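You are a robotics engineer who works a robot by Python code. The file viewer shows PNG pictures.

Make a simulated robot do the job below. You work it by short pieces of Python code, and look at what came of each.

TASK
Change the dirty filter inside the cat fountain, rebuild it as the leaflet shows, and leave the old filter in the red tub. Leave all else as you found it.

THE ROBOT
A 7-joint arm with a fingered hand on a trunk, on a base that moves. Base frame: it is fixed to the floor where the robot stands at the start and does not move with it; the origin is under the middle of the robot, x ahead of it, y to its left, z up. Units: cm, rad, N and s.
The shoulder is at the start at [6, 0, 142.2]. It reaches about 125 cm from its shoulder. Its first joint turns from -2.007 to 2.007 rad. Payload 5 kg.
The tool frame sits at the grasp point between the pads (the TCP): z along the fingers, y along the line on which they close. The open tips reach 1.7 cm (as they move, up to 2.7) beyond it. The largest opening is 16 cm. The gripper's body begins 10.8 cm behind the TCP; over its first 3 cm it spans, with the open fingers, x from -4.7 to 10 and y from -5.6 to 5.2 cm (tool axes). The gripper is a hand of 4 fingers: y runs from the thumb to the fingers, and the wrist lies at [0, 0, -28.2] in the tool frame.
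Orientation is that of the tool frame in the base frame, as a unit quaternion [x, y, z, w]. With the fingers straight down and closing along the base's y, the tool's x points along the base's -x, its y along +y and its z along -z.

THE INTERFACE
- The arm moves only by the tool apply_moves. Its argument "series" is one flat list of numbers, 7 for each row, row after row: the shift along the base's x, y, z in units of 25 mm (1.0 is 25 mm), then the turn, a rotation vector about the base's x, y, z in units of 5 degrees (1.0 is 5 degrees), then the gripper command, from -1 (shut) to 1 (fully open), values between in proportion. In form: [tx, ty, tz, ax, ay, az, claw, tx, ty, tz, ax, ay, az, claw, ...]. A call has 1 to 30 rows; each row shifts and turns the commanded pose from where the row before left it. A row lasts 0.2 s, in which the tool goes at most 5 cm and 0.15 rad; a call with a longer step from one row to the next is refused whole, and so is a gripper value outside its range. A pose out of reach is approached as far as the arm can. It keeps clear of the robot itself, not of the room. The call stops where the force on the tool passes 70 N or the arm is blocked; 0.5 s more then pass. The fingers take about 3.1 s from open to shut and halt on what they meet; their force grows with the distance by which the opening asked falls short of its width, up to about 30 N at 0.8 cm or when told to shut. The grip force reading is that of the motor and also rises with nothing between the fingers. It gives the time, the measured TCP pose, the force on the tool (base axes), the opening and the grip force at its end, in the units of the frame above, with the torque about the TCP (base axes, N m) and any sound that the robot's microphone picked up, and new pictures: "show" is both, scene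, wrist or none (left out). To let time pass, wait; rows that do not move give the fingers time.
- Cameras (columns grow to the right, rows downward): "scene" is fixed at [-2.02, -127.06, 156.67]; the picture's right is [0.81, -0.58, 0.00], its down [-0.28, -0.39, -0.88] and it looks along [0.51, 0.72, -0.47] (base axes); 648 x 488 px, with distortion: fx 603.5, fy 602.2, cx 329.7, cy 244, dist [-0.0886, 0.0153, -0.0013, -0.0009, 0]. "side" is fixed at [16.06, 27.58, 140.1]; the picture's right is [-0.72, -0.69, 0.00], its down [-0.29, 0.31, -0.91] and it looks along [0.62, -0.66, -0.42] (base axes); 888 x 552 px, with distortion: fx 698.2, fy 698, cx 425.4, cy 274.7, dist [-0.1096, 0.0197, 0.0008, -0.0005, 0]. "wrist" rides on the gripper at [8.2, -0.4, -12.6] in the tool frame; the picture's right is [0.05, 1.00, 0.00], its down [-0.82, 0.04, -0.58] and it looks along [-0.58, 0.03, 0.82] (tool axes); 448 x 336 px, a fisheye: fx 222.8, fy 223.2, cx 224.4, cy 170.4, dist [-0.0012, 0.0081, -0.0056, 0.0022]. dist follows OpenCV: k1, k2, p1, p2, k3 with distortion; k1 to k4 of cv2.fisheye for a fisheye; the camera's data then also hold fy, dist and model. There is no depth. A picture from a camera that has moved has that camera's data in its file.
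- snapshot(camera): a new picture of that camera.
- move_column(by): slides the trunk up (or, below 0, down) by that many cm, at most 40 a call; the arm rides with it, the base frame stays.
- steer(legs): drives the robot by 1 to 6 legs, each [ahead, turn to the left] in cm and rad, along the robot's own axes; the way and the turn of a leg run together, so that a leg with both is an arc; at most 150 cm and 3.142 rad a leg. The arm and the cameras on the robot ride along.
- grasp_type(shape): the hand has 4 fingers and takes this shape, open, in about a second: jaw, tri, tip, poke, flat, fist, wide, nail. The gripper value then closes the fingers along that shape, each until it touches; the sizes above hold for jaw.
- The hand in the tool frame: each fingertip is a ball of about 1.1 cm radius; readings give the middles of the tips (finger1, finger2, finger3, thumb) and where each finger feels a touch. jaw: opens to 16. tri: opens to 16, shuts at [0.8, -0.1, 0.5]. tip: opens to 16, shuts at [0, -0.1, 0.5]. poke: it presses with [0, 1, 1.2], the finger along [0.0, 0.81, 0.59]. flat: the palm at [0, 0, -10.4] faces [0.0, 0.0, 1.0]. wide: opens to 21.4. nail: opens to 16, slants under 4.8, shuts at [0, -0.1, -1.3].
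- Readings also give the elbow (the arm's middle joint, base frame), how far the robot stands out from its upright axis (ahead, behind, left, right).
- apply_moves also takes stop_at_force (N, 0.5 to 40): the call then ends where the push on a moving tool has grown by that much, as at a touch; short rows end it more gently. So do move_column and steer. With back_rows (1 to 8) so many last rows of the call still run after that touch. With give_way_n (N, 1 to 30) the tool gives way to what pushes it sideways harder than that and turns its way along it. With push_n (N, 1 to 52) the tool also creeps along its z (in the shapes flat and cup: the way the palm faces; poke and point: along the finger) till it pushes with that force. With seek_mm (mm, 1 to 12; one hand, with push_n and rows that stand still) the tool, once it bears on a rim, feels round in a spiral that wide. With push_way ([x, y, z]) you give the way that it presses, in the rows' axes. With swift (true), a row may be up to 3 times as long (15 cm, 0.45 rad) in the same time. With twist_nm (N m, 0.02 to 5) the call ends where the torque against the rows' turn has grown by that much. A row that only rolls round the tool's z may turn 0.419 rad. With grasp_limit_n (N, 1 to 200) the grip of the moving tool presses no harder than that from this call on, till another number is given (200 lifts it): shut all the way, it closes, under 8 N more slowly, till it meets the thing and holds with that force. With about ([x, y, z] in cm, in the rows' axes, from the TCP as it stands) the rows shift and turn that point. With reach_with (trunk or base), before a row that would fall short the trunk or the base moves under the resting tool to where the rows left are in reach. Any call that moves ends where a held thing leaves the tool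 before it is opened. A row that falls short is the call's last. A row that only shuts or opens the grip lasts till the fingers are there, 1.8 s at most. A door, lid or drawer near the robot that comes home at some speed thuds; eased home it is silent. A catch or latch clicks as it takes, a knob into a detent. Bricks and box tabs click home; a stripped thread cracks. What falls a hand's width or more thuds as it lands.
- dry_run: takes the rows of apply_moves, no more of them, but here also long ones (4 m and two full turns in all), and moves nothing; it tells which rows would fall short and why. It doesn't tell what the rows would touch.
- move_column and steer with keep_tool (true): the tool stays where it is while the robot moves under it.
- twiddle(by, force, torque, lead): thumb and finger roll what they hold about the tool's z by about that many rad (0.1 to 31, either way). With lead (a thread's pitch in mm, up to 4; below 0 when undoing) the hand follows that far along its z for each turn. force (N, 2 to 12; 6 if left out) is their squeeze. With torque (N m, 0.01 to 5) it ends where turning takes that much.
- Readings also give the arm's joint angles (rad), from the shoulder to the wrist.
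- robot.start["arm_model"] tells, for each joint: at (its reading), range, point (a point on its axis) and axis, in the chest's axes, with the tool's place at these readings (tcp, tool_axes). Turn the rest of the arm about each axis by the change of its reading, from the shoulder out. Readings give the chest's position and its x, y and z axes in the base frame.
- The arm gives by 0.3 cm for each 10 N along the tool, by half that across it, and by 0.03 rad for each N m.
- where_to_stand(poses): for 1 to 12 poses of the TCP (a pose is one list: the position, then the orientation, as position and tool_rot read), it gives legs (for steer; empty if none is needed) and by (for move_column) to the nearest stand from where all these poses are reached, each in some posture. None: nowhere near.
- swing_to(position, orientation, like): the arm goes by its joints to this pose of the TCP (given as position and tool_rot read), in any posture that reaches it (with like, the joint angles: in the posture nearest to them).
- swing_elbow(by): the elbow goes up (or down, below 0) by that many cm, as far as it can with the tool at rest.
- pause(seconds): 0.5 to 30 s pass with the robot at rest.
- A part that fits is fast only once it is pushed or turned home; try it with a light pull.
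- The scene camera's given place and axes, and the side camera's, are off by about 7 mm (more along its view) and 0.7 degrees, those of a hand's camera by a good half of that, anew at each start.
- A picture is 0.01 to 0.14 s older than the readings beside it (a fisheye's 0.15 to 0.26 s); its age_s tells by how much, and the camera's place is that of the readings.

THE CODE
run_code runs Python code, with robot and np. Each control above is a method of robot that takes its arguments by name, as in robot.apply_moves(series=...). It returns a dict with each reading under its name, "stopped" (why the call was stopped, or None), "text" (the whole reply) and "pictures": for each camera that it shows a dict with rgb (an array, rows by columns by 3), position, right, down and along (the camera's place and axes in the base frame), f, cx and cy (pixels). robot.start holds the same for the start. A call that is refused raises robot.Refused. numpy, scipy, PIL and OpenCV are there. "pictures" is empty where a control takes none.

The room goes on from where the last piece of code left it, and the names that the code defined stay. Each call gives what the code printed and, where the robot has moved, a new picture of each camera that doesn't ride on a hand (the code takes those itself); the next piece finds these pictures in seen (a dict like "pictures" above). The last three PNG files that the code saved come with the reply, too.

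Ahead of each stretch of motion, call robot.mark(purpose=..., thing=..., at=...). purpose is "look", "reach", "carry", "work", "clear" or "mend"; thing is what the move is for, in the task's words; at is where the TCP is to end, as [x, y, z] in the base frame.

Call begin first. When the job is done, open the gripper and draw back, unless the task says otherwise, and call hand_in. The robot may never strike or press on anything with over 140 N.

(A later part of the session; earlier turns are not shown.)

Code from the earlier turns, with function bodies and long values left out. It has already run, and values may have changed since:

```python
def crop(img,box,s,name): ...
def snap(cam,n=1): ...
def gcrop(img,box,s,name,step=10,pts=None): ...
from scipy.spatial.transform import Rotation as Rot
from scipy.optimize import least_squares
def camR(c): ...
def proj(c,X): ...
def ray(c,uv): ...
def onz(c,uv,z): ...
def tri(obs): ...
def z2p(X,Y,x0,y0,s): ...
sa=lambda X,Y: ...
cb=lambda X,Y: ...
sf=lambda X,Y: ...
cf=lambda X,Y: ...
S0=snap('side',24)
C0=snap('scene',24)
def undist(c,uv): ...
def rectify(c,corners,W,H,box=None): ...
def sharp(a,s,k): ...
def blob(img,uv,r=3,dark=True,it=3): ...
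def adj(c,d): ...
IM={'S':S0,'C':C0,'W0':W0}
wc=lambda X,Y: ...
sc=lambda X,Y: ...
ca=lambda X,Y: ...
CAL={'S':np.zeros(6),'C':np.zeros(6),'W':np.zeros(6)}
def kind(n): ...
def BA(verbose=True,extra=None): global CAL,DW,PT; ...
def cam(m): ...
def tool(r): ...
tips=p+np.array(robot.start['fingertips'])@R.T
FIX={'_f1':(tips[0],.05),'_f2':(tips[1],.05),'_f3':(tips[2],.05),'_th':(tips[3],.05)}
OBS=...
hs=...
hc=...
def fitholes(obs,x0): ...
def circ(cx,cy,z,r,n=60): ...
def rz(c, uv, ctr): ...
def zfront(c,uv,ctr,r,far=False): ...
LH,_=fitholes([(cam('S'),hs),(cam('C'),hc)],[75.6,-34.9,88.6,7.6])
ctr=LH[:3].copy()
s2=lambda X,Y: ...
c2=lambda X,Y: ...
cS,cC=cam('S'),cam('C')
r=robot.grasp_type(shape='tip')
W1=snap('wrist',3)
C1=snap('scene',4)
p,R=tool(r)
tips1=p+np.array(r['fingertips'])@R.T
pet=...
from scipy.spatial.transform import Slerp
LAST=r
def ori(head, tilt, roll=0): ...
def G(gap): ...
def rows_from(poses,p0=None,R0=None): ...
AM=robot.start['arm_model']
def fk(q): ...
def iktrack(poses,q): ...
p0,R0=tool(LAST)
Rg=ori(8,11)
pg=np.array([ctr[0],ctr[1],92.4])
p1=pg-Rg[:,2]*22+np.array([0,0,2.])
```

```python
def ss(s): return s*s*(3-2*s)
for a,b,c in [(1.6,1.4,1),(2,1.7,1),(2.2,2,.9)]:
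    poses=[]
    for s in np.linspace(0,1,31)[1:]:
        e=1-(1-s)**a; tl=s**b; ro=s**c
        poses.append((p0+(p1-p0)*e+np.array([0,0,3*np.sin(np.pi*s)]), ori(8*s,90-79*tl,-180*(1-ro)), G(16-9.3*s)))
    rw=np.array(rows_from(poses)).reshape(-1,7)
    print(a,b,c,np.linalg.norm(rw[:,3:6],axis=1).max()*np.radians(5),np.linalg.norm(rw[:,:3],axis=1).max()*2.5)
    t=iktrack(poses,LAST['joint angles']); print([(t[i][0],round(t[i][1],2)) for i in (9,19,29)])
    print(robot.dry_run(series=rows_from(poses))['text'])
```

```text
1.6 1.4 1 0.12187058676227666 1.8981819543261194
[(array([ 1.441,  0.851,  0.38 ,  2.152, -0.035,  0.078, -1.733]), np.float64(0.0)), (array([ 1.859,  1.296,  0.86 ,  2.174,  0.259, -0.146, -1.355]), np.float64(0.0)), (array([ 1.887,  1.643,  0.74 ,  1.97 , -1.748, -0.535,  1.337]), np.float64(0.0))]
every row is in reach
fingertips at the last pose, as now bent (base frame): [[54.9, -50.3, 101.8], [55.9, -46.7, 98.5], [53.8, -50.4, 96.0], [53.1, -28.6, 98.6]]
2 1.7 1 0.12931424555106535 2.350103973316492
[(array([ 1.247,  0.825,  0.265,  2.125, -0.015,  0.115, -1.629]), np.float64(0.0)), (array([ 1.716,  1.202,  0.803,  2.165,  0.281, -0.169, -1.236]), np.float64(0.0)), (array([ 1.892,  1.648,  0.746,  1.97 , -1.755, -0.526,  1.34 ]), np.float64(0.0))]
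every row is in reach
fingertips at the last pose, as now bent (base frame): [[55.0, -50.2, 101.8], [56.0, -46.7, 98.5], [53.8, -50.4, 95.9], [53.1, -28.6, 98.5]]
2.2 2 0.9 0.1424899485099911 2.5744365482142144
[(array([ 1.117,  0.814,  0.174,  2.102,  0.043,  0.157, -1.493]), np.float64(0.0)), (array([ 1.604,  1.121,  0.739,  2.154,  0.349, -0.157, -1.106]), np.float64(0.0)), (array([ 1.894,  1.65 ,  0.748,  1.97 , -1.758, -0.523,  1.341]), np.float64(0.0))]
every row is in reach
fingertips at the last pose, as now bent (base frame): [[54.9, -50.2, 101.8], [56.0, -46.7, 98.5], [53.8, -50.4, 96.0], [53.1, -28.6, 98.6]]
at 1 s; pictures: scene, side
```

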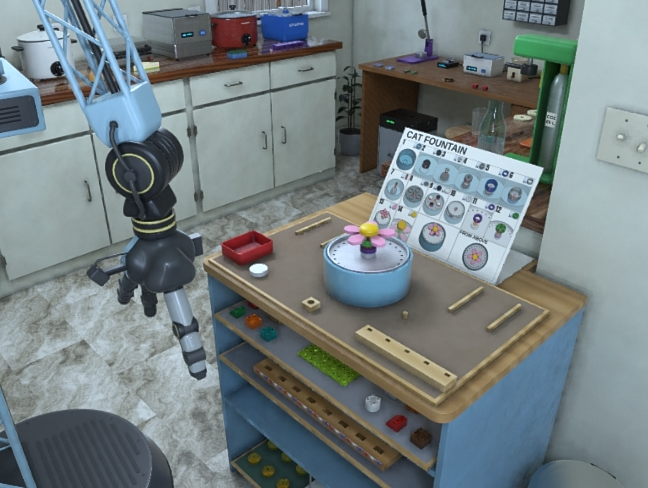

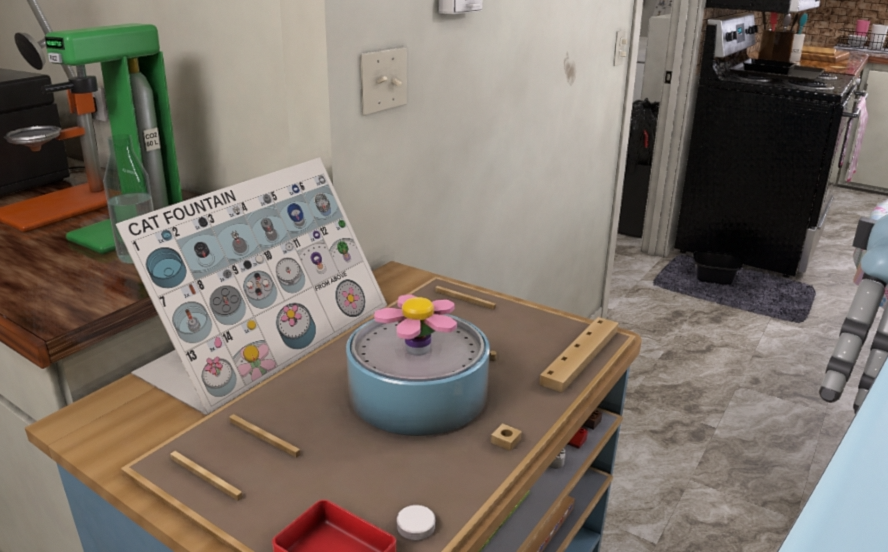

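```python
def brief(r):
    for k,v in r.items():
        if k in('text','pictures','chest axes','stands out','robot x, y, heading','shape','elbow','trunk travel left (down, up)'): continue
        print(k,':',v,end=' | ')
    print()
def run(poses,**kw):
    global LAST
    r=robot.apply_moves(series=rows_from(poses),**kw); LAST=r
    p,R=tool(r); brief(r)
    print('  err to goal',p-poses[-1][0],np.degrees(Rot.from_matrix(R@poses[-1][1].T).as_rotvec()))
    return r
poses=[]
for s in np.linspace(0,1,31)[1:]:
    e=1-(1-s)**1.6; tl=s**1.4
    poses.append((p0+(p1-p0)*e+np.array([0,0,3*np.sin(np.pi*s)]), ori(8*s,90-79*tl,-180*(1-s)), G(16-9.3*s)))
robot.mark(purpose='reach',thing='flower of the cat fountain',at=[75.5,-35,92.5])
r=run(poses); print(r['text'])
RD={}
def shots(n,k=6):
    IM['W%d'%n]=snap('wrist',k); IM['S%d'%n]=snap('side',k); IM['C%d'%n]=snap('scene',k); RD[n]=LAST
def tipsw(r):
    p,R=tool(r); return p+np.array(r['fingertips'])@R.T
shots(2)
gcrop(IM['W2']['rgb'],(0,0,448,336),3,'a.png',20,proj(cam('W2'),np.r_[tipsw(r),np.array(list(PT.values())),[ctr]]))
```

```text
stopped : None | t : 10.2 | position : [54.06, -37.81, 98.55] | tool_rot : [0.769, 0.053, 0.636, -0.047] | wrist_force : [0.0, 1.0, -0.3] | torque : [0.01, 0.01, 0.02] | finger_gap : 6.84 | grasp_force : 0.1 | fingertips : [[2.89, 12.5, -1.51], [0.0, 4.38, 0.58], [-3.0, 12.35, -1.38], [-0.07, -4.76, 0.35]] | joint angles : [1.717, 1.508, 0.579, 1.976, -1.581, -0.77, 1.3] | joints allow a turn about the tool's z of : [1.571, -4.189] | chest position : [0.08, 0.07, 142.08] | 
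  err to goal [-0.01   0.15  -0.048] [ 0.305 -0.163  0.115]
t: 10.2
position: [54.06, -37.81, 98.55]
tool_rot: [0.769, 0.053, 0.636, -0.047]
wrist_force: [0.0, 1.0, -0.3]
torque: [0.01, 0.01, 0.02]
finger_gap: 6.84
grasp_force: 0.1
shape: tip
fingertips: [[2.89, 12.5, -1.51], [0.0, 4.38, 0.58], [-3.0, 12.35, -1.38], [-0.07, -4.76, 0.35]]
joint angles: [1.717, 1.508, 0.579, 1.976, -1.581, -0.77, 1.3]
elbow: [1.02, -49.69, 141.09]
joints allow a turn about the tool's z of: [1.571, -4.189]
trunk travel left (down, up): [-77.7, 21.3]
robot x, y, heading: [-0.21, 0.1, -0.005]
stands out: [56.9, 31.0, 35.0, 57.4]
chest position: [0.08, 0.07, 142.08]
chest axes: [[1.0, 0.0, 0.0001], [0.0, 1.0, 0.0001], [-0.0001, -0.0001, 1.0]]
at 10 s; pictures: scene, side, a.png
```

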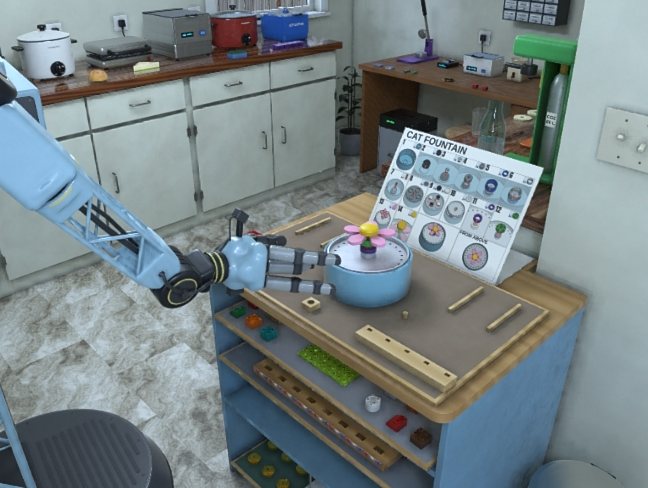

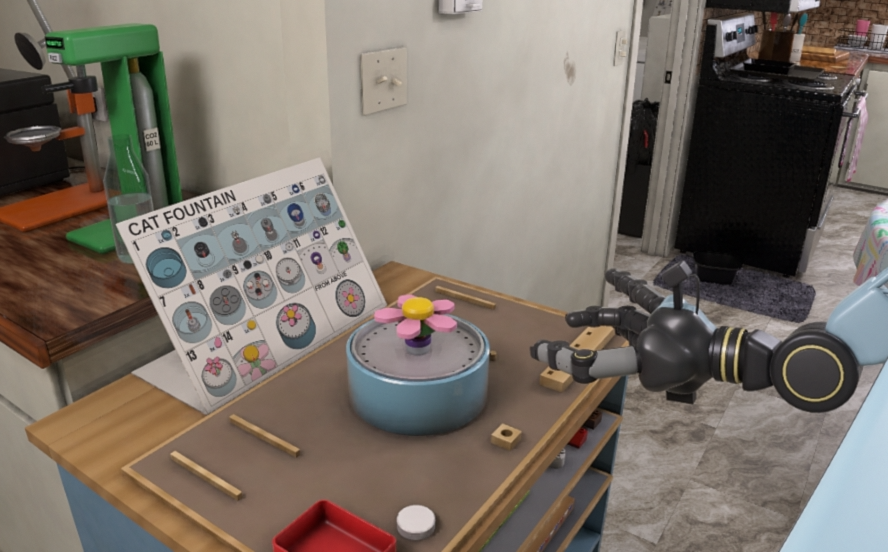

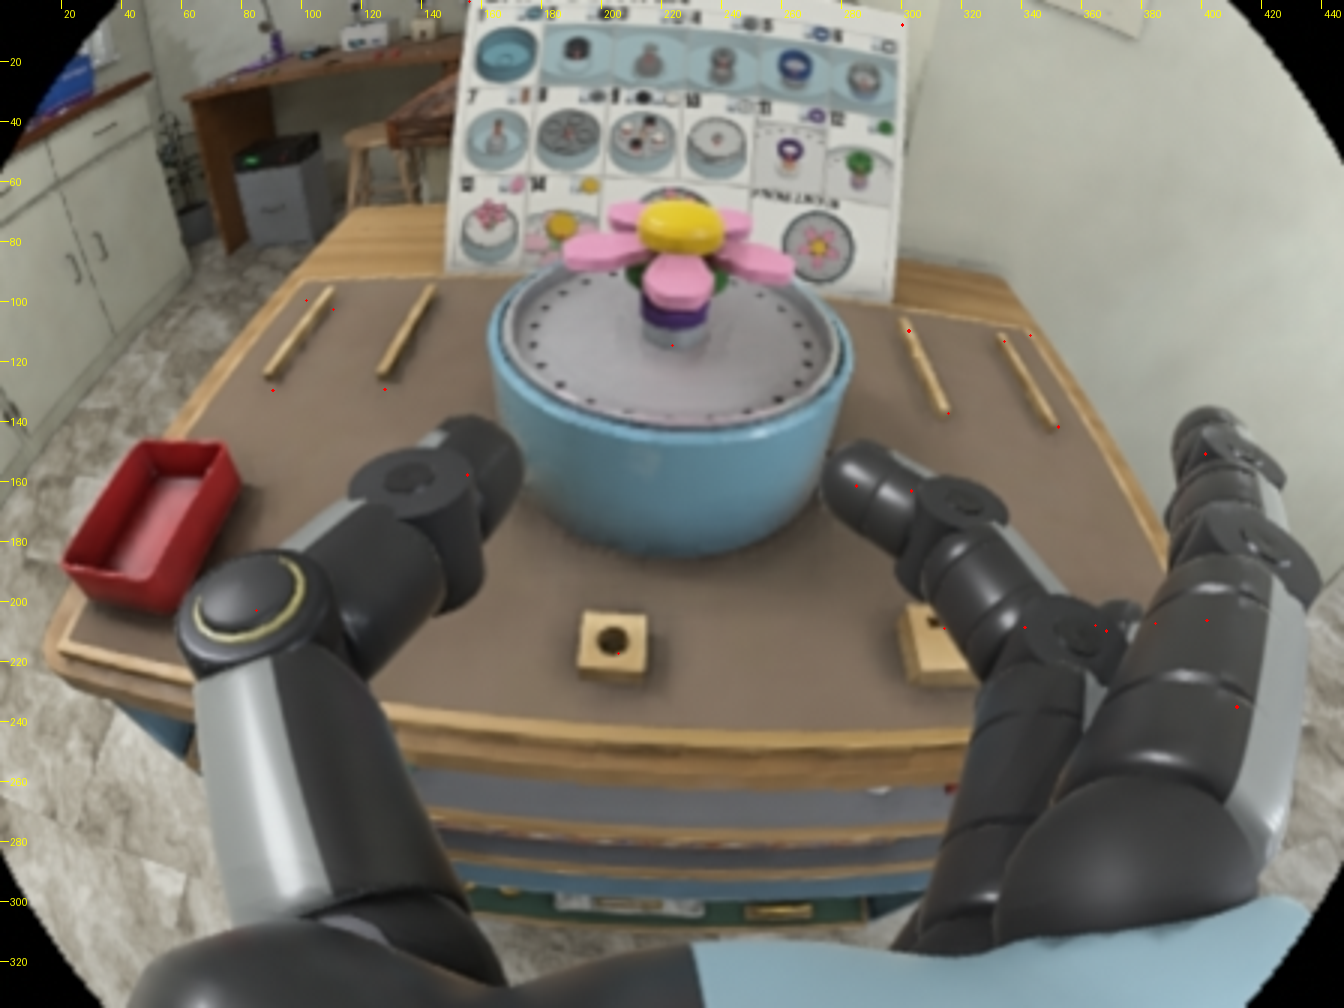

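```python
w3=lambda X,Y:z2p(X,Y,0,0,3)
gcrop(IM['W2']['rgb'],(150,55,300,155),9,'a.png',10)
OBS+=[('W2','blk',blob(IM['W2']['rgb'],w3(612,640),7),.4),('W2','railL_f',w3(271,373),.7),('W2','railL_b',w3(329,289),.7),('W2','railL2_f',w3(383,371),.7),('W2','railR2_f',w3(943,405),.7),('W2','railR2_b',w3(905,321),.7),('W2','railR_f',w3(1052,422),.7),('W2','railR_b',w3(1002,336),.7),('W2','frBL',w3(303,282),.7),('W2','frBR',w3(1030,327),.7)]
BA(False)
def holes3(L): 
    a=L[4]+np.arange(24)*np.pi/12; return np.c_[L[0]+L[3]*np.cos(a),L[1]+L[3]*np.sin(a),np.full(24,L[2])]
LH,e=fitholes([(cam('S'),hs),(cam('C'),hc)],LH[:4]); print(LH,e,CAL)
gcrop(IM['W2']['rgb'],(150,55,300,155),9,'a.png',10,proj(cam('W2'),holes3(LH)))
gcrop(IM['S2']['rgb'],(510,250,740,420),5.5,'b.png',10,proj(cam('S2'),tipsw(RD[2])))
gcrop(IM['C2']['rgb'],(200,200,350,310),8,'c.png',10,proj(cam('C2'),tipsw(RD[2])))
```

```text
[ 75.9   -34.526  89.076   7.833  -0.118] 0.4198147526053617 {'S': array([ 0.239, -0.471, -0.419,  0.002,  0.003,  0.001]), 'C': array([-0.297,  0.144, -0.141,  0.001,  0.008, -0.008]), 'W': array([-0.23 , -0.096,  0.347, -0.011,  0.007, -0.016])}
at 10 s; pictures: a.png, b.png, c.png
```

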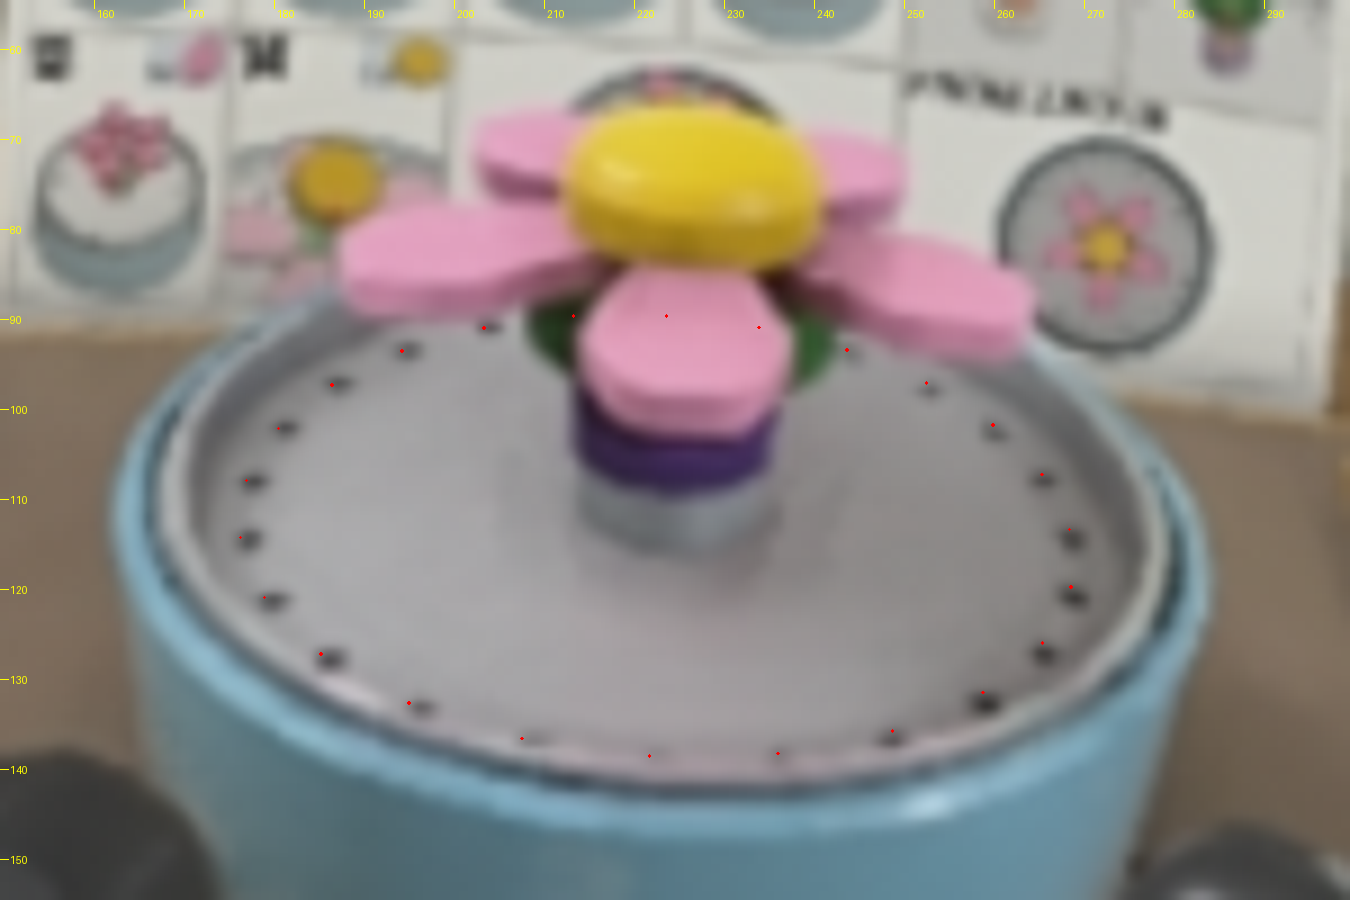

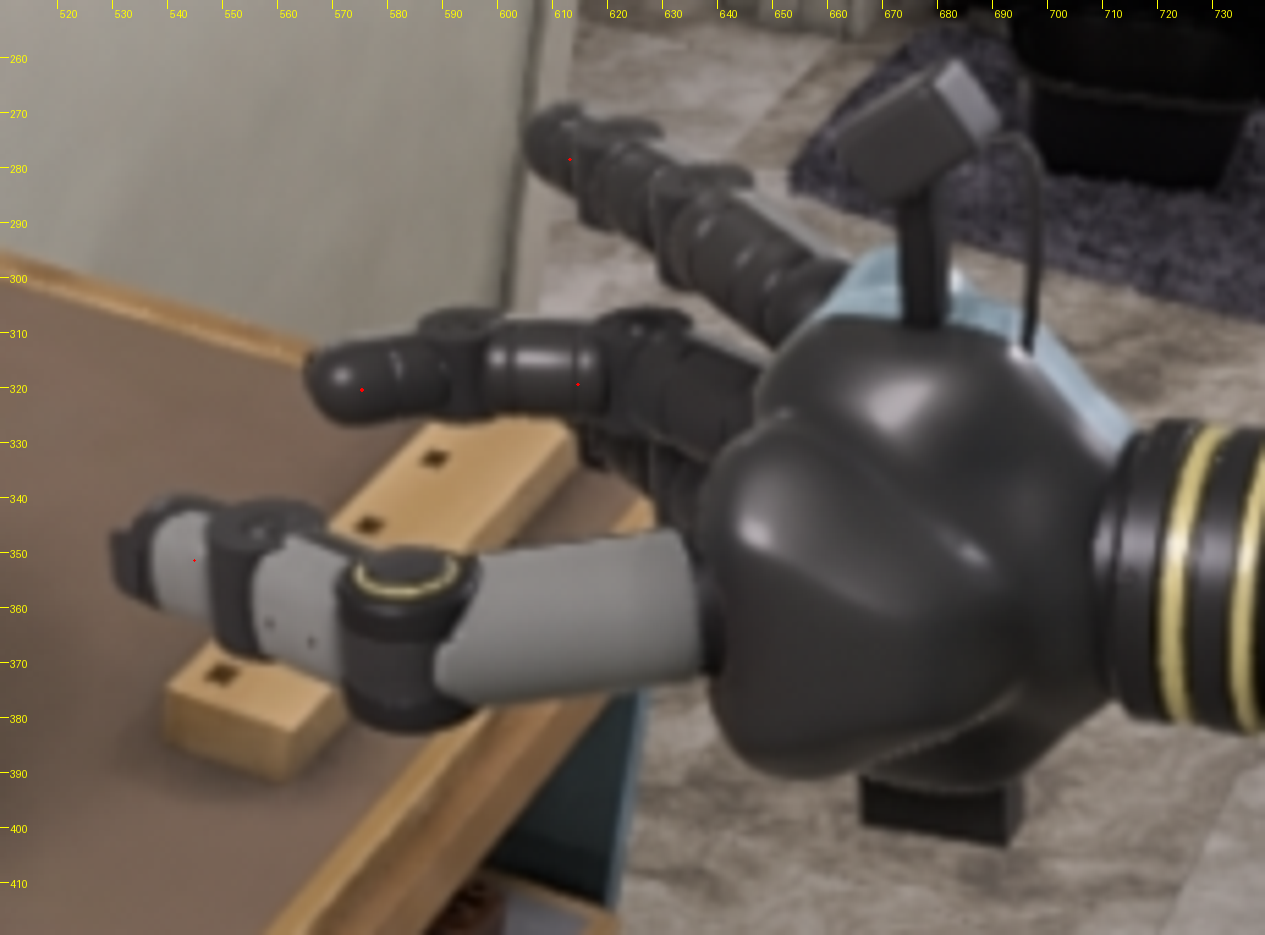

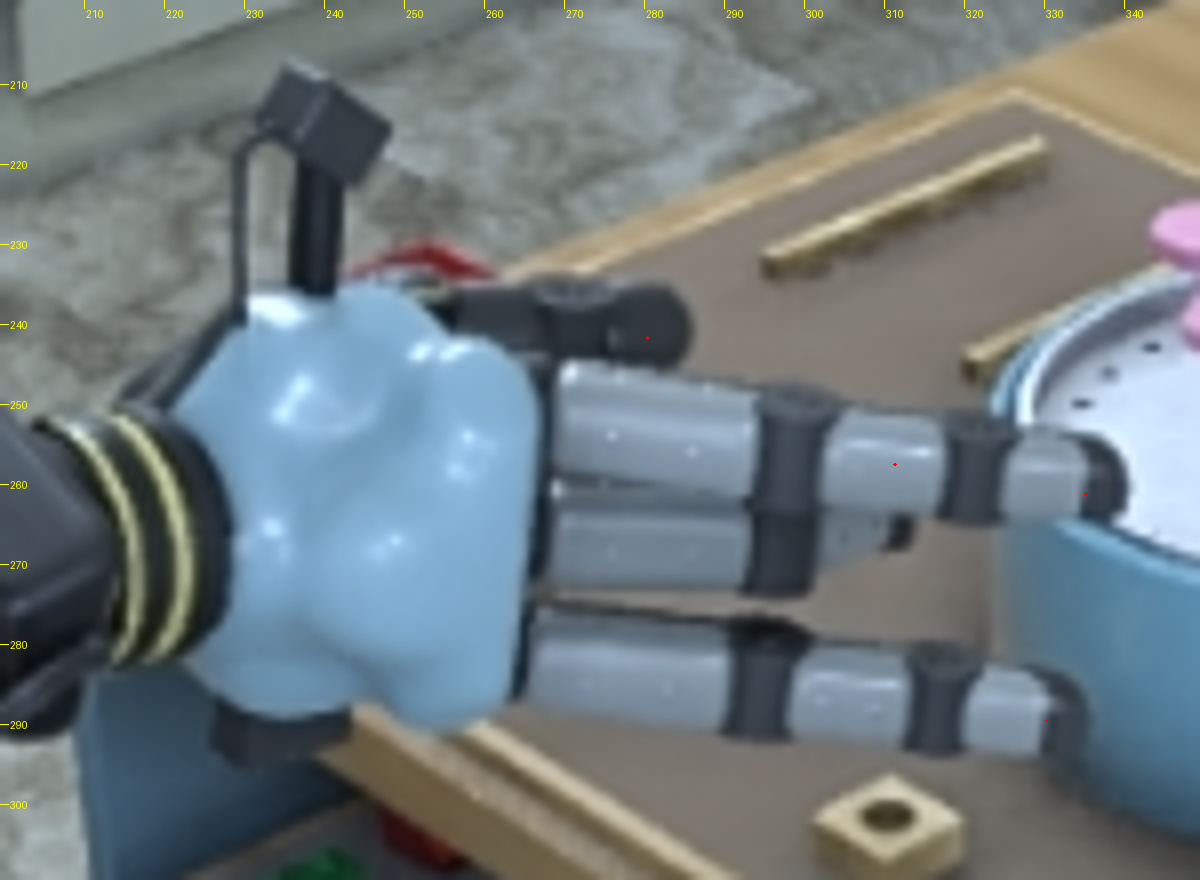

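```python
def addholes(m,idxs=None,r=2.2,pts=None,tag='_L',L=None,sig=.3):
    global OBS
    q=proj(cam(m),holes3(LH if L is None else L))
    if pts is None: pts=[blob(IM[m]['rgb'],q[i],r) for i in idxs]
    for uv in pts:
        i=int(np.argmin(np.linalg.norm(q-uv,axis=1))); OBS.append((m,tag+str(i),uv,sig))
addholes('S',pts=hs); addholes('C',pts=hc)
w9=lambda X,Y:z2p(X,Y,150,55,9)
addholes('W2',pts=[blob(IM['W2']['rgb'],w9(*q),2) for q in [(489,327),(407,351),(340,384),(286,428),(253,481),(249,539),(273,601),(330,659),(930,389),(994,431),(1044,479),(1072,539),(1073,597),(1045,654)]])
t2=tipsw(RD[2])
s5=lambda X,Y:z2p(X,Y,510,250,5.5); c8=lambda X,Y:z2p(X,Y,200,200,8)
for i,n in enumerate(['_f1b','_f2b','_f3b','_thb']): FIX[n]=(t2[i],.08)
OBS+=[('S2','_f2b',s5(349,383),.7),('S2','_f1b',s5(565,144),.7),('S2','_thb',s5(185,552),1.2),('C2','_thb',c8(649,329),.6),('C2','_f1b',c8(1083,476),.6),('C2','_f3b',c8(1043,713),.6),('W2','_f2b',w3(865,484),1.2),('W2','_thb',w3(472,467),1.5)]
def extra(p):
    r=[]
    for tag in ('_L',):
        ids=[i for i in range(24) if tag+str(i) in p]
        P=np.array([p[tag+str(i)] for i in ids]); e=np.exp(1j*np.array(ids)*np.pi/12)
        A=np.c_[np.ones(len(ids)),e]; w=P[:,0]+1j*P[:,1]; co=np.linalg.lstsq(A,w,rcond=None)[0]; d=w-A@co
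        r+=list(d.real/.02)+list(d.imag/.02)+list((P[:,2]-P[:,2].mean())/.02)
        extra.L=np.array([co[0].real,co[0].imag,P[:,2].mean(),abs(co[1]),np.angle(co[1])])
    return np.array(r)
BA(True,extra); extra(PT); LH=extra.L; print(LH)
for n in FIX: 
    if n in PT: print(n,PT[n]-FIX[n][0],[(o[0],proj(cam(o[0]),PT[n])[0]-o[2]) for o in OBS if o[1]==n])
# finger links in tool frame (plane x=const)
p,R=tool(RD[2]); cw=cam('W2')
def intool(c,uv,x,p,R):
    d=ray(c,uv)[0]@R; o=(c['position']-p)@R; return o+d*(x-o[0])/d[0]
for n,q,x in [('th dip',(410,479),1.45),('th pip',(250,597),1.7),('f2 dip',(962,503),1.3),('f2 pip',(1080,632),1.4),('f1 dip',(1240,455),4.3),('f1 pip',(1258,545),4.4)]:
    print(n,intool(cw,w3(*q),x,p,R))
for n,a,b in [('th dip',(410,479),(262,527)),('th pip',(250,597),(406,570)),('f2 dip',(962,503),(460,320)),('f2 pip',(1080,632),(645,320)),('f1 dip',(1240,455),(628,127)),('f1 pip',(1258,545),(712,176))]:
    X,e=tri([(cw,w3(*a)),(cam('S2'),s5(*b))]); print(n,(X-p)@R,e)
```

```text
cost 51.818735472547075 306
{'S': array([ 0.587, -0.232, -0.053,  0.003,  0.001,  0.001]), 'C': array([-0.22 ,  0.115, -0.008,  0.   ,  0.007, -0.007]), 'W': array([-0.329, -0.17 ,  0.334, -0.012,  0.009, -0.019])}
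blk [ 59.695 -34.964  82.367] S:0.1 C:0.1 W0:0.6 W2:0.3
filter [ 57.604 -15.465  82.222] S:0.1 C:0.3
frBL [91.434  3.541 81.116] S:0.1 C:0.2 W2:0.9
frBR [101.68  -66.678  81.12 ] S:0.1 C:0.2 W2:1.1
frFR [ 61.187 -72.552  81.107] S:0.6 C:0.2 W0:0.3
h1 [ 63.514 -50.842  82.838] S:0.0 C:0.1 W0:0.1
h2 [ 64.211 -55.707  82.841] S:0.1 C:0.1 W0:0.7
h3 [ 64.937 -60.576  82.831] S:0.1 C:0.1 W0:0.1
h4 [ 65.625 -65.376  82.84 ] S:0.1 C:0.1 W0:0.3
h5 [ 66.344 -70.188  82.845] S:0.0 C:0.1 W0:0.4
leafTL [109.446  -8.457 106.772] S:0.3 C:0.2
leafTR [115.426 -49.967 106.764] S:0.2 C:0.2
peg [ 73.963 -50.032  82.448] S:0.1 C:0.2 W0:0.5
railL2_f [ 77.584 -13.683  81.978] S:0.4 C:0.1 W2:0.9
railL_b [88.441 -1.98  81.988] S:0.2 C:0.1 W2:1.6
railL_f [76.178 -3.852 81.973] S:0.3 C:0.4 W2:0.7
railR2_b [ 95.541 -52.388  82.   ] C:0.1 W0:0.8 W2:0.2
railR2_f [ 83.804 -54.063  81.997] C:0.3 W0:0.0 W2:0.3
railR_b [ 97.183 -62.192  82.004] S:0.8 C:0.3 W0:0.7 W2:0.1
railR_f [ 84.932 -63.963  82.001] S:0.5 C:0.4 W0:1.0 W2:0.9
[ 75.763 -34.62   89.011   7.795  -0.119]
_f1 [ 0.009 -0.002  0.001] [('C', array([-0.274,  0.094]))]
_f2 [-0.     0.004  0.006] [('C', array([0.089, 0.232]))]
_f3 [ 0.016  0.008 -0.011] [('S', array([ 0.82 , -0.332]))]
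_th [ 0.006 -0.012 -0.011] [('C', array([-0.672, -0.786]))]
_f1b [0.023 0.038 0.164] [('S2', array([0.155, 0.713])), ('C2', array([0.373, 0.881]))]
_f2b [0.065 0.054 0.001] [('S2', array([0.841, 0.369])), ('W2', array([ 0.471, -0.381]))]
_f3b [-0.017  0.033  0.027] [('C2', array([0.352, 0.343]))]
_thb [0.019 0.025 0.037] [('S2', array([0.302, 0.413])), ('C2', array([-0.16 ,  0.441])), ('W2', array([ 0.518, -0.367]))]
th dip [ 1.45  -5.142 -2.46 ]
th pip [ 1.7   -6.557 -6.096]
f2 dip [ 1.3    5.501 -1.847]
f2 pip [ 1.4    6.452 -5.562]
f1 dip [ 4.3    9.989 -4.   ]
f1 pip [ 4.4    7.505 -6.957]
th dip [ 1.118 -5.393 -1.845] [array([ 0.22 , -1.282]), array([0.374, 0.557])]
th pip [ 1.4   -6.867 -5.726] [array([ 0.148, -1.339]), array([0.418, 0.412])]
f2 dip [ 1.217  5.674 -1.545] [array([ 0.422, -1.563]), array([0.34 , 0.724])]
f2 pip [ 1.472  6.356 -5.663] [array([-0.034,  0.434]), array([-0.118, -0.131])]
f1 dip [ 4.489  9.956 -4.087] [array([ 1.908, -2.112]), array([-0.202,  1.301])]
f1 pip [ 4.566  7.331 -7.067] [array([ 0.994, -1.721]), array([0.089, 0.666])]
at 10 s; pictures: none, as the robot has not moved
```

```python
ctr=LH[:3].copy(); cS,cC=cam('S'),cam('C')
def petal2d(az):
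    P=np.array([(1.3,-.6),(4.3,-1.5),(6.0,-.7),(6.15,0),(6.0,.7),(4.3,1.5),(1.3,.6)]); a=np.radians(az)
    return P@np.array([[np.cos(a),np.sin(a)],[-np.sin(a),np.cos(a)]])
def dens(P,n=5): return np.concatenate([np.linspace(P[i],P[(i+1)%len(P)],n,endpoint=False) for i in range(len(P))])
def col(q,c): return [(a,b,c) for a,b in q]
def flowerpts(c,x,y,zp,zh,rh,az0=188,th=.6):
    o=[]
    for k in range(5):
        P=dens(petal2d(az0+72*k))+[x,y]
        o+=col(proj(c,np.c_[P,np.full(len(P),zp)]),(255,0,0))+col(proj(c,np.c_[P,np.full(len(P),zp-th)])[::2],(0,0,255))
    o+=col(proj(c,circ(x,y,zh,rh)),(0,255,0))
    return o
for m,box,s,nm in [('W2',(180,60,270,125),14,'a.png'),('S',(370,288,465,362),13,'b.png'),('C',(338,215,400,265),18,'c.png')]:
    c=cam(m); pts=flowerpts(c,ctr[0],ctr[1],94.85,92.35,2.5)+col(proj(c,circ(ctr[0],ctr[1],90.38,1.85)),(255,255,0))+col(proj(c,circ(ctr[0],ctr[1],89.01,1.7)),(0,255,255))
    gcrop(IM[m]['rgb'],box,s,nm,5,pts)
```

```text
at 10 s; pictures: a.png, b.png, c.png
```

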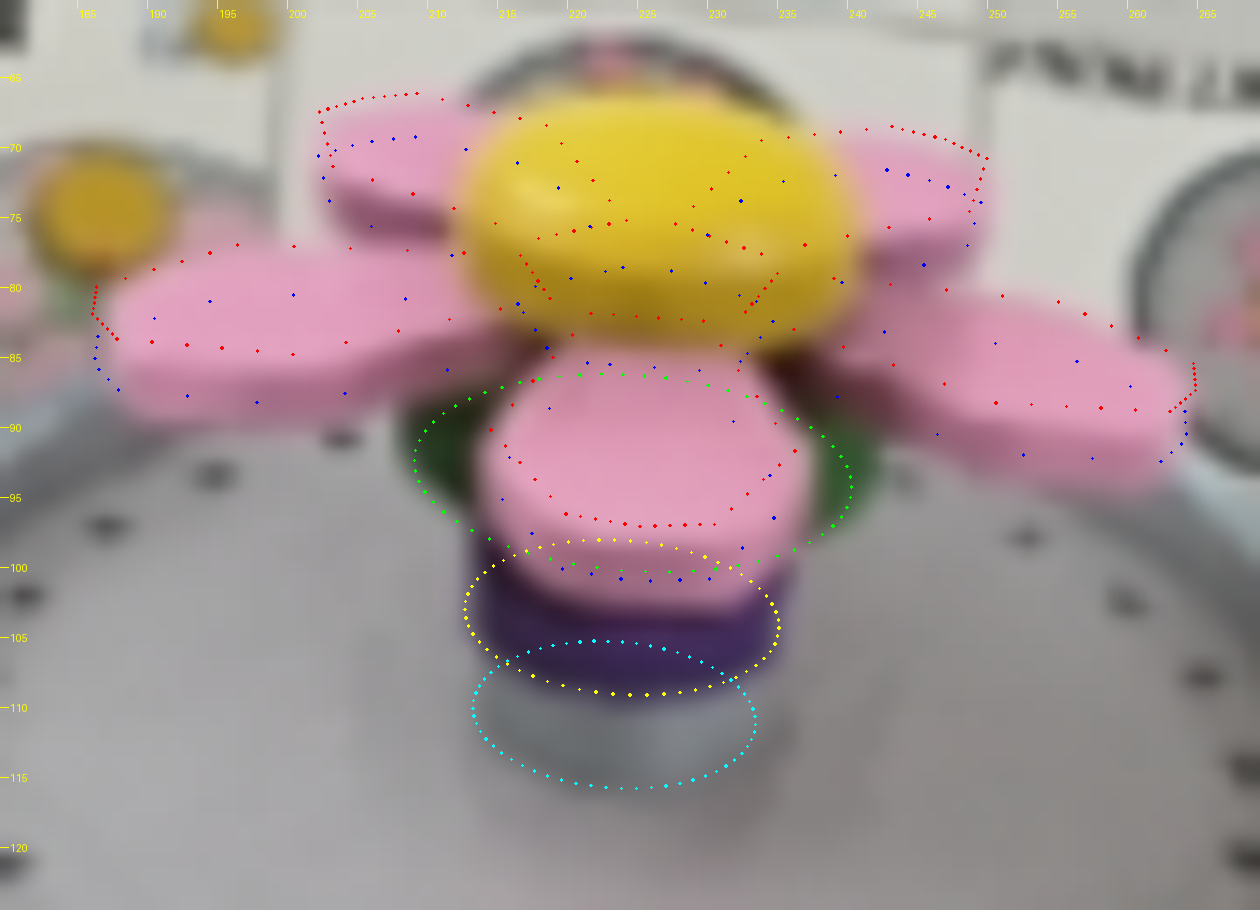

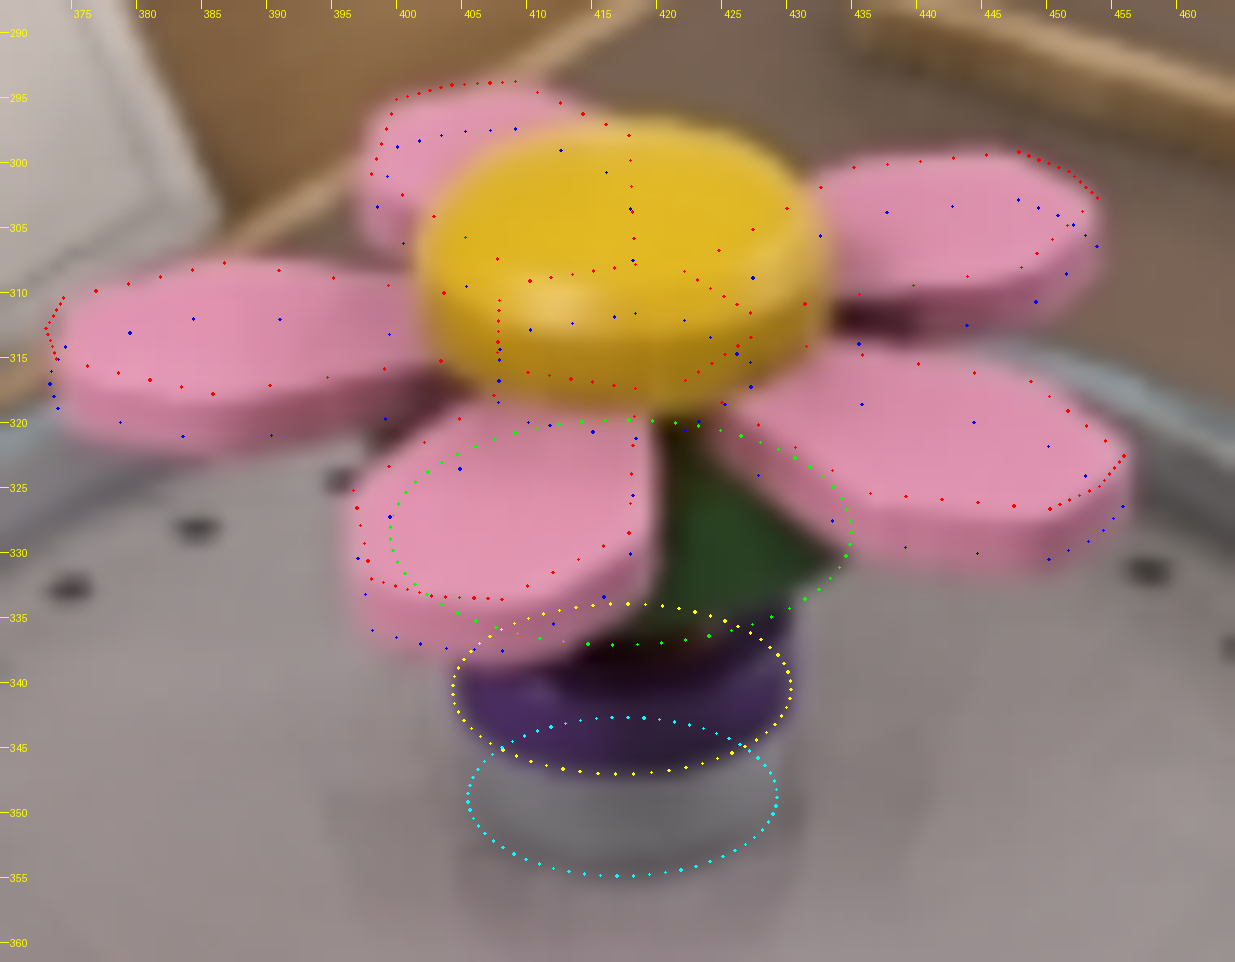

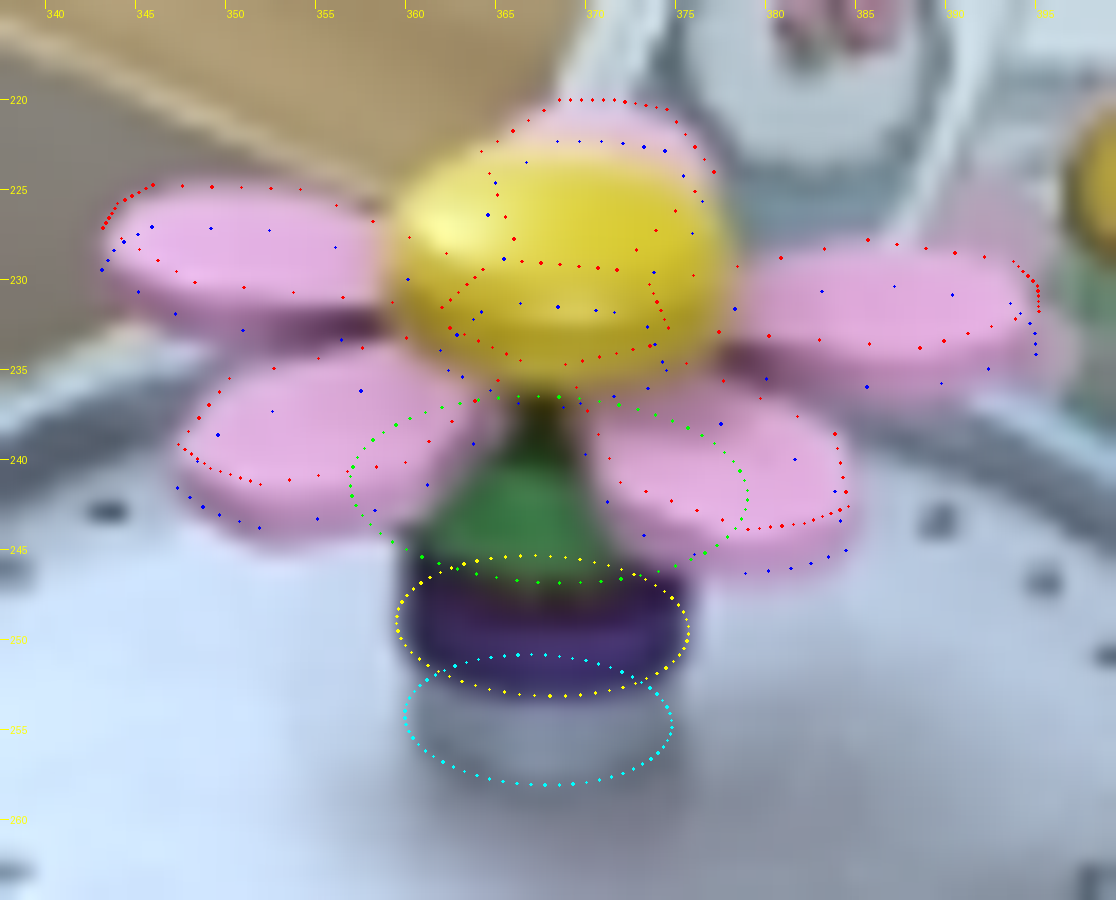

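```python
def handsph(gap=5.3):
    h=gap/2; k=(gap-5.3)/1.54
    ch={'f2':[((0,h+1.05,.6),1.1),((0,5.1+.55*k,-1.45-.15*k),1.2),((0,6.2+.2*k,-5.6),1.35),((0,3.7,-11),1.35)],
        'th':[((0,-h-1.3,.38),1.3),((0,-4.85-.5*k,-1.8-.1*k),1.35),((0,-6.65-.2*k,-5.7),1.55),((0,-4,-11),1.55)],
        'f3':[((-3,12.35,-1.36),1.1),((-3,10.6,-3.4),1.2),((-3,7.7,-6.7),1.35),((-3,3.7,-11),1.35)],
        'f1':[((3,12.35,-1.36),1.1),((3,10.6,-3.4),1.2),((3,7.7,-6.7),1.35),((3,3.7,-11),1.35)]}
    out={}
    for n,c in ch.items():
        out[n]=np.concatenate([np.linspace(np.r_[c[i][0],c[i][1]],np.r_[c[i+1][0],c[i+1][1]],9) for i in range(3)])
    out['body']=np.array([(x,y,z,1.) for x in(-3.7,0,3.7) for y in np.linspace(-4.6,4.2,6) for z in(-11.6,-14,-16)]+[(-5.6,y,z,1) for y in(-1,1) for z in(-14,-16.5)])
    return out
def d_poly(P2,poly):
    d=np.full(len(P2),1e9); ins=np.ones(len(P2),bool)
    for i in range(len(poly)):
        a,b=poly[i],poly[(i+1)%len(poly)]; e=b-a; t=np.clip((P2-a)@e/(e@e),0,1)
        d=np.minimum(d,np.linalg.norm(P2-a-t[:,None]*e,axis=1)); ins&=(e[0]*(P2[:,1]-a[1])-e[1]*(P2[:,0]-a[0]))>=0
    return np.where(ins,0,d)
def petal2d(az):
    P=np.array([(1.3,-.65),(4.3,-1.6),(5.95,-.75),(6.1,0),(5.95,.75),(4.3,1.6),(1.3,.65)]); a=np.radians(az)
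    return P@np.array([[np.cos(a),np.sin(a)],[-np.sin(a),np.cos(a)]])
PETS=[petal2d(188+72*k) for k in range(5)]
def clear(p,R,gap=5.3):
    res={}
    for n,S in handsph(gap).items():
        X=p+S[:,:3]@R.T; P2=X[:,:2]-ctr[:2]
        dz=np.maximum(np.maximum(94.07-X[:,2],X[:,2]-94.72),0)
        dp=np.min([np.hypot(d_poly(P2,q),dz) for q in PETS],0)-S[:,3]
        rr=np.linalg.norm(P2,axis=1)
        db=np.minimum(np.hypot(np.maximum(rr-10.2,0),np.maximum(X[:,2]-89.9,0)),np.hypot(np.maximum(rr-9.4,0),np.maximum(X[:,2]-90.3,0)))-S[:,3]
        res[n]=(dp.min(),db.min())
    return res
def gp(R,z): return np.array([ctr[0],ctr[1],z])-R@np.array([0,0,.5])
out=[]
for hd in range(-30,46,4):
  for tl in range(4,32,2):
    for ro in (-4,-2,0,2,4):
        R=ori(hd,tl,ro); z=92.5; p=gp(R,z); c=clear(p,R)
        zt=(p+R@np.array([0,-3.95,.38]))[2]; zf=(p+R@np.array([0,3.7,.6]))[2]
        out.append((min(c['f2'][0],c['th'][0])+min(zt,zf)-92.5,c['f2'][0],c['th'][0],c['f3'][1],c['body'][1],zt,zf,hd,tl,ro))
out=np.array(out)
for lim in (0,.3,.6,1):
    o=out[(out[:,3]>lim)&(out[:,4]>lim)]; print(lim); print(o[np.argsort(-o[:,0])[:6]])
print(out[(out[:,7]==6)&(out[:,9]==0)])
```

```text
0
[[  0.143   0.253   0.298   0.122   1.851  92.39   92.606 -30.     12.     -2.   ]
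 [  0.143   0.253   0.298   0.122   1.851  92.39   92.606  42.     12.     -2.   ]
 [  0.113   0.218   0.275   0.311   2.126  92.395  92.601  42.     14.     -2.   ]
 [  0.113   0.218   0.275   0.311   2.126  92.395  92.601 -30.     14.     -2.   ]
 [  0.105   0.276   0.129   0.032   2.126  92.529  92.476 -30.     14.      0.   ]
 [  0.105   0.276   0.129   0.032   2.126  92.529  92.476  42.     14.      0.   ]]
0.3
[[  0.113   0.218   0.275   0.311   2.126  92.395  92.601 -30.     14.     -2.   ]
 [  0.113   0.218   0.275   0.311   2.126  92.395  92.601  42.     14.     -2.   ]
 [  0.096   0.195   0.251   0.486   2.425  92.401  92.597 -30.     16.     -2.   ]
 [  0.096   0.195   0.251   0.486   2.425  92.401  92.597  42.     16.     -2.   ]
 [  0.091   0.185   0.216   0.653   2.742  92.406  92.592  42.     18.     -2.   ]
 [  0.091   0.185   0.216   0.653   2.742  92.406  92.592 -30.     18.     -2.   ]]
0.6
[[  0.091   0.185   0.216   0.653   2.742  92.406  92.592 -30.     18.     -2.   ]
 [  0.091   0.185   0.216   0.653   2.742  92.406  92.592  42.     18.     -2.   ]
 [  0.08    0.175   0.169   0.814   3.073  92.412  92.587  42.     20.     -2.   ]
 [  0.08    0.175   0.169   0.814   3.073  92.412  92.587 -30.     20.     -2.   ]
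 [  0.044   0.153   0.127   0.961   3.414  92.417  92.582 -30.     22.     -2.   ]
 [  0.044   0.153   0.127   0.961   3.414  92.417  92.582  42.     22.     -2.   ]]
1
[[  0.013   0.13    0.09    1.105   3.763  92.423  92.577 -30.     24.     -2.   ]
 [  0.013   0.13    0.09    1.105   3.763  92.423  92.577  42.     24.     -2.   ]
 [ -0.012   0.105   0.06    1.239   4.118  92.429  92.572  42.     26.     -2.   ]
 [ -0.012   0.105   0.06    1.239   4.118  92.429  92.572 -30.     26.     -2.   ]
 [ -0.031   0.073   0.035   1.365   4.477  92.435  92.567 -30.     28.     -2.   ]
 [ -0.031   0.073   0.035   1.365   4.477  92.435  92.567  42.     28.     -2.   ]]
[[-0.006  0.18   0.001 -0.864  1.147 92.508 92.493  6.     4.     0.   ]
 [-0.107  0.094 -0.096 -0.718  1.247 92.513 92.49   6.     6.     0.   ]
 [-0.207  0.008 -0.193 -0.533  1.397 92.517 92.486  6.     8.     0.   ]
 [-0.308 -0.077 -0.291 -0.341  1.602 92.521 92.483  6.    10.     0.   ]
 [-0.422 -0.162 -0.401 -0.15   1.848 92.525 92.479  6.    12.     0.   ]
 [-0.536 -0.253 -0.511  0.032  2.126 92.529 92.476  6.    14.     0.   ]
 [-0.649 -0.353 -0.622  0.205  2.429 92.533 92.472  6.    16.     0.   ]
 [-0.763 -0.453 -0.732  0.372  2.749 92.537 92.469  6.    18.     0.   ]
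 [-0.876 -0.552 -0.842  0.532  3.082 92.541 92.466  6.    20.     0.   ]
 [-0.988 -0.652 -0.951  0.682  3.425 92.545 92.463  6.    22.     0.   ]
 [-1.099 -0.75  -1.058  0.831  3.775 92.549 92.459  6.    24.     0.   ]
 [-1.205 -0.847 -1.161  0.966  4.131 92.553 92.456  6.    26.     0.   ]
 [-1.297 -0.941 -1.25   1.097  4.491 92.556 92.453  6.    28.     0.   ]
 [-1.359 -1.028 -1.309  1.224  4.844 92.56  92.45   6.    30.     0.   ]]
at 10 s; pictures: none, as the robot has not moved
```

```python
def path(way,g0=None,vmax=3.0,wmax=.11,nmin=2,ease=True,start=None):
    # smooth path through waypoints (p,R,g); corners are rounded by a cubic
    from scipy.interpolate import PchipInterpolator
    p0,R0=start or tool(LAST)
    if g0 is None: g0=GCMD
    W=[(p0,R0,g0)]+list(way)
    c=[0]
    for a,b in zip(W,W[1:]):
        c.append(c[-1]+max(np.linalg.norm(b[0]-a[0])/vmax,Rot.from_matrix(b[1]@a[1].T).magnitude()/wmax,.3))
    c=np.array(c); n=max(nmin,int(np.ceil(c[-1]*(1.25 if ease else 1))))
    s=np.linspace(0,1,n+1)[1:]
    if ease: s=.5*s+.5*ss(s)
    s=np.clip(s*c[-1],0,c[-1])
    P=PchipInterpolator(c,np.array([w[0] for w in W]))(s); Rs=Slerp(c,Rot.from_matrix([w[1] for w in W]))(s).as_matrix(); g=np.interp(s,c,[w[2] for w in W])
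    return [(P[i],Rs[i],float(g[i])) for i in range(n)]
GCMD=G(6.7)
def go(way,dry=False,hold=0,vmax=3.,wmax=.11,nmin=2,ease=True,**kw):
    global GCMD
    ps=path(way,vmax=vmax,wmax=wmax,nmin=nmin,ease=ease); ps+= [ps[-1]]*hold
    if dry: print(len(ps),robot.dry_run(series=rows_from(ps))['text'].split('\n')[0]); return ps
    r=run(ps,**kw); GCMD=ps[-1][2]; return r
Rg=ori(-28,19,-1); pg=gp(Rg,92.5); hd=np.array([np.cos(np.radians(-28)),np.sin(np.radians(-28)),0])
pre=pg-8*hd+[0,0,1.0]
ps=go([(pre,Rg,G(6.9))],dry=True,vmax=2)
for p,R,g in ps+[(pg-d*hd+[0,0,max(0,d-6.5)/1.5],Rg,0) for d in (7,6,5,4,3,2,1,0)]:
    c=clear(p,R,6.9); print(p,{k:np.round(v,2).tolist() for k,v in c.items() if k!='f1'})
```

```text
11 every row is in reach
[ 54.872 -37.401  98.271] {'f2': [14.4, 12.55], 'th': [14.27, 12.43], 'f3': [19.74, 16.0], 'body': [25.99, 23.02]}
[ 55.973 -36.846  97.893] {'f2': [13.33, 11.52], 'th': [12.99, 11.21], 'f3': [18.99, 15.2], 'body': [24.77, 21.83]}
[ 57.298 -36.178  97.437] {'f2': [12.05, 10.29], 'th': [11.51, 9.79], 'f3': [18.06, 14.2], 'body': [23.32, 20.4]}
[ 58.783 -35.43   96.927] {'f2': [10.62, 8.93], 'th': [9.96, 8.27], 'f3': [16.98, 13.07], 'body': [21.73, 18.83]}
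[ 60.364 -34.633  96.384] {'f2': [9.09, 7.53], 'th': [8.47, 6.79], 'f3': [15.8, 11.83], 'body': [20.06, 17.18]}
[ 61.978 -33.82   95.829] {'f2': [7.55, 6.16], 'th': [7.22, 5.45], 'f3': [14.55, 10.53], 'body': [18.45, 15.56]}
[ 63.559 -33.023  95.286] {'f2': [6.04, 4.91], 'th': [6.07, 4.32], 'f3': [13.27, 9.24], 'body': [16.99, 14.05]}
[ 65.044 -32.274  94.775] {'f2': [4.68, 3.87], 'th': [4.46, 3.35], 'f3': [12.05, 8.0], 'body': [15.71, 12.72]}
[ 66.369 -31.606  94.32 ] {'f2': [3.5, 2.99], 'th': [3.22, 2.65], 'f3': [10.97, 6.88], 'body': [14.72, 11.62]}
[ 67.47  -31.052  93.942] {'f2': [2.6, 2.43], 'th': [2.46, 2.17], 'f3': [10.07, 5.95], 'body': [13.94, 10.79]}
[ 68.282 -30.642  93.663] {'f2': [2.0, 2.14], 'th': [2.15, 1.86], 'f3': [9.41, 5.25], 'body': [13.39, 10.21]}
[ 69.165 -31.112  92.996] {'f2': [1.36, 1.48], 'th': [1.5, 1.19], 'f3': [8.83, 4.46], 'body': [12.2, 9.04]}
[ 70.048 -31.581  92.663] {'f2': [0.92, 1.14], 'th': [1.02, 0.86], 'f3': [8.19, 3.75], 'body': [11.15, 7.99]}
[ 70.931 -32.051  92.663] {'f2': [0.55, 1.14], 'th': [0.59, 0.86], 'f3': [7.47, 3.11], 'body': [10.26, 7.06]}
[ 71.814 -32.52   92.663] {'f2': [0.39, 1.14], 'th': [0.35, 0.86], 'f3': [6.75, 2.49], 'body': [9.33, 6.14]}
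[ 72.697 -32.99   92.663] {'f2': [0.4, 1.14], 'th': [0.22, 0.86], 'f3': [6.02, 1.91], 'body': [8.35, 5.25]}
[ 73.579 -33.459  92.663] {'f2': [0.51, 1.14], 'th': [0.19, 0.86], 'f3': [5.3, 1.38], 'body': [7.37, 4.4]}
[ 74.462 -33.929  92.663] {'f2': [0.58, 1.14], 'th': [0.31, 0.86], 'f3': [4.58, 0.93], 'body': [6.39, 3.62]}
[ 75.345 -34.398  92.663] {'f2': [0.24, 1.14], 'th': [0.23, 0.86], 'f3': [3.87, 0.59], 'body': [5.42, 2.92]}
at 10 s; pictures: scene, side
```

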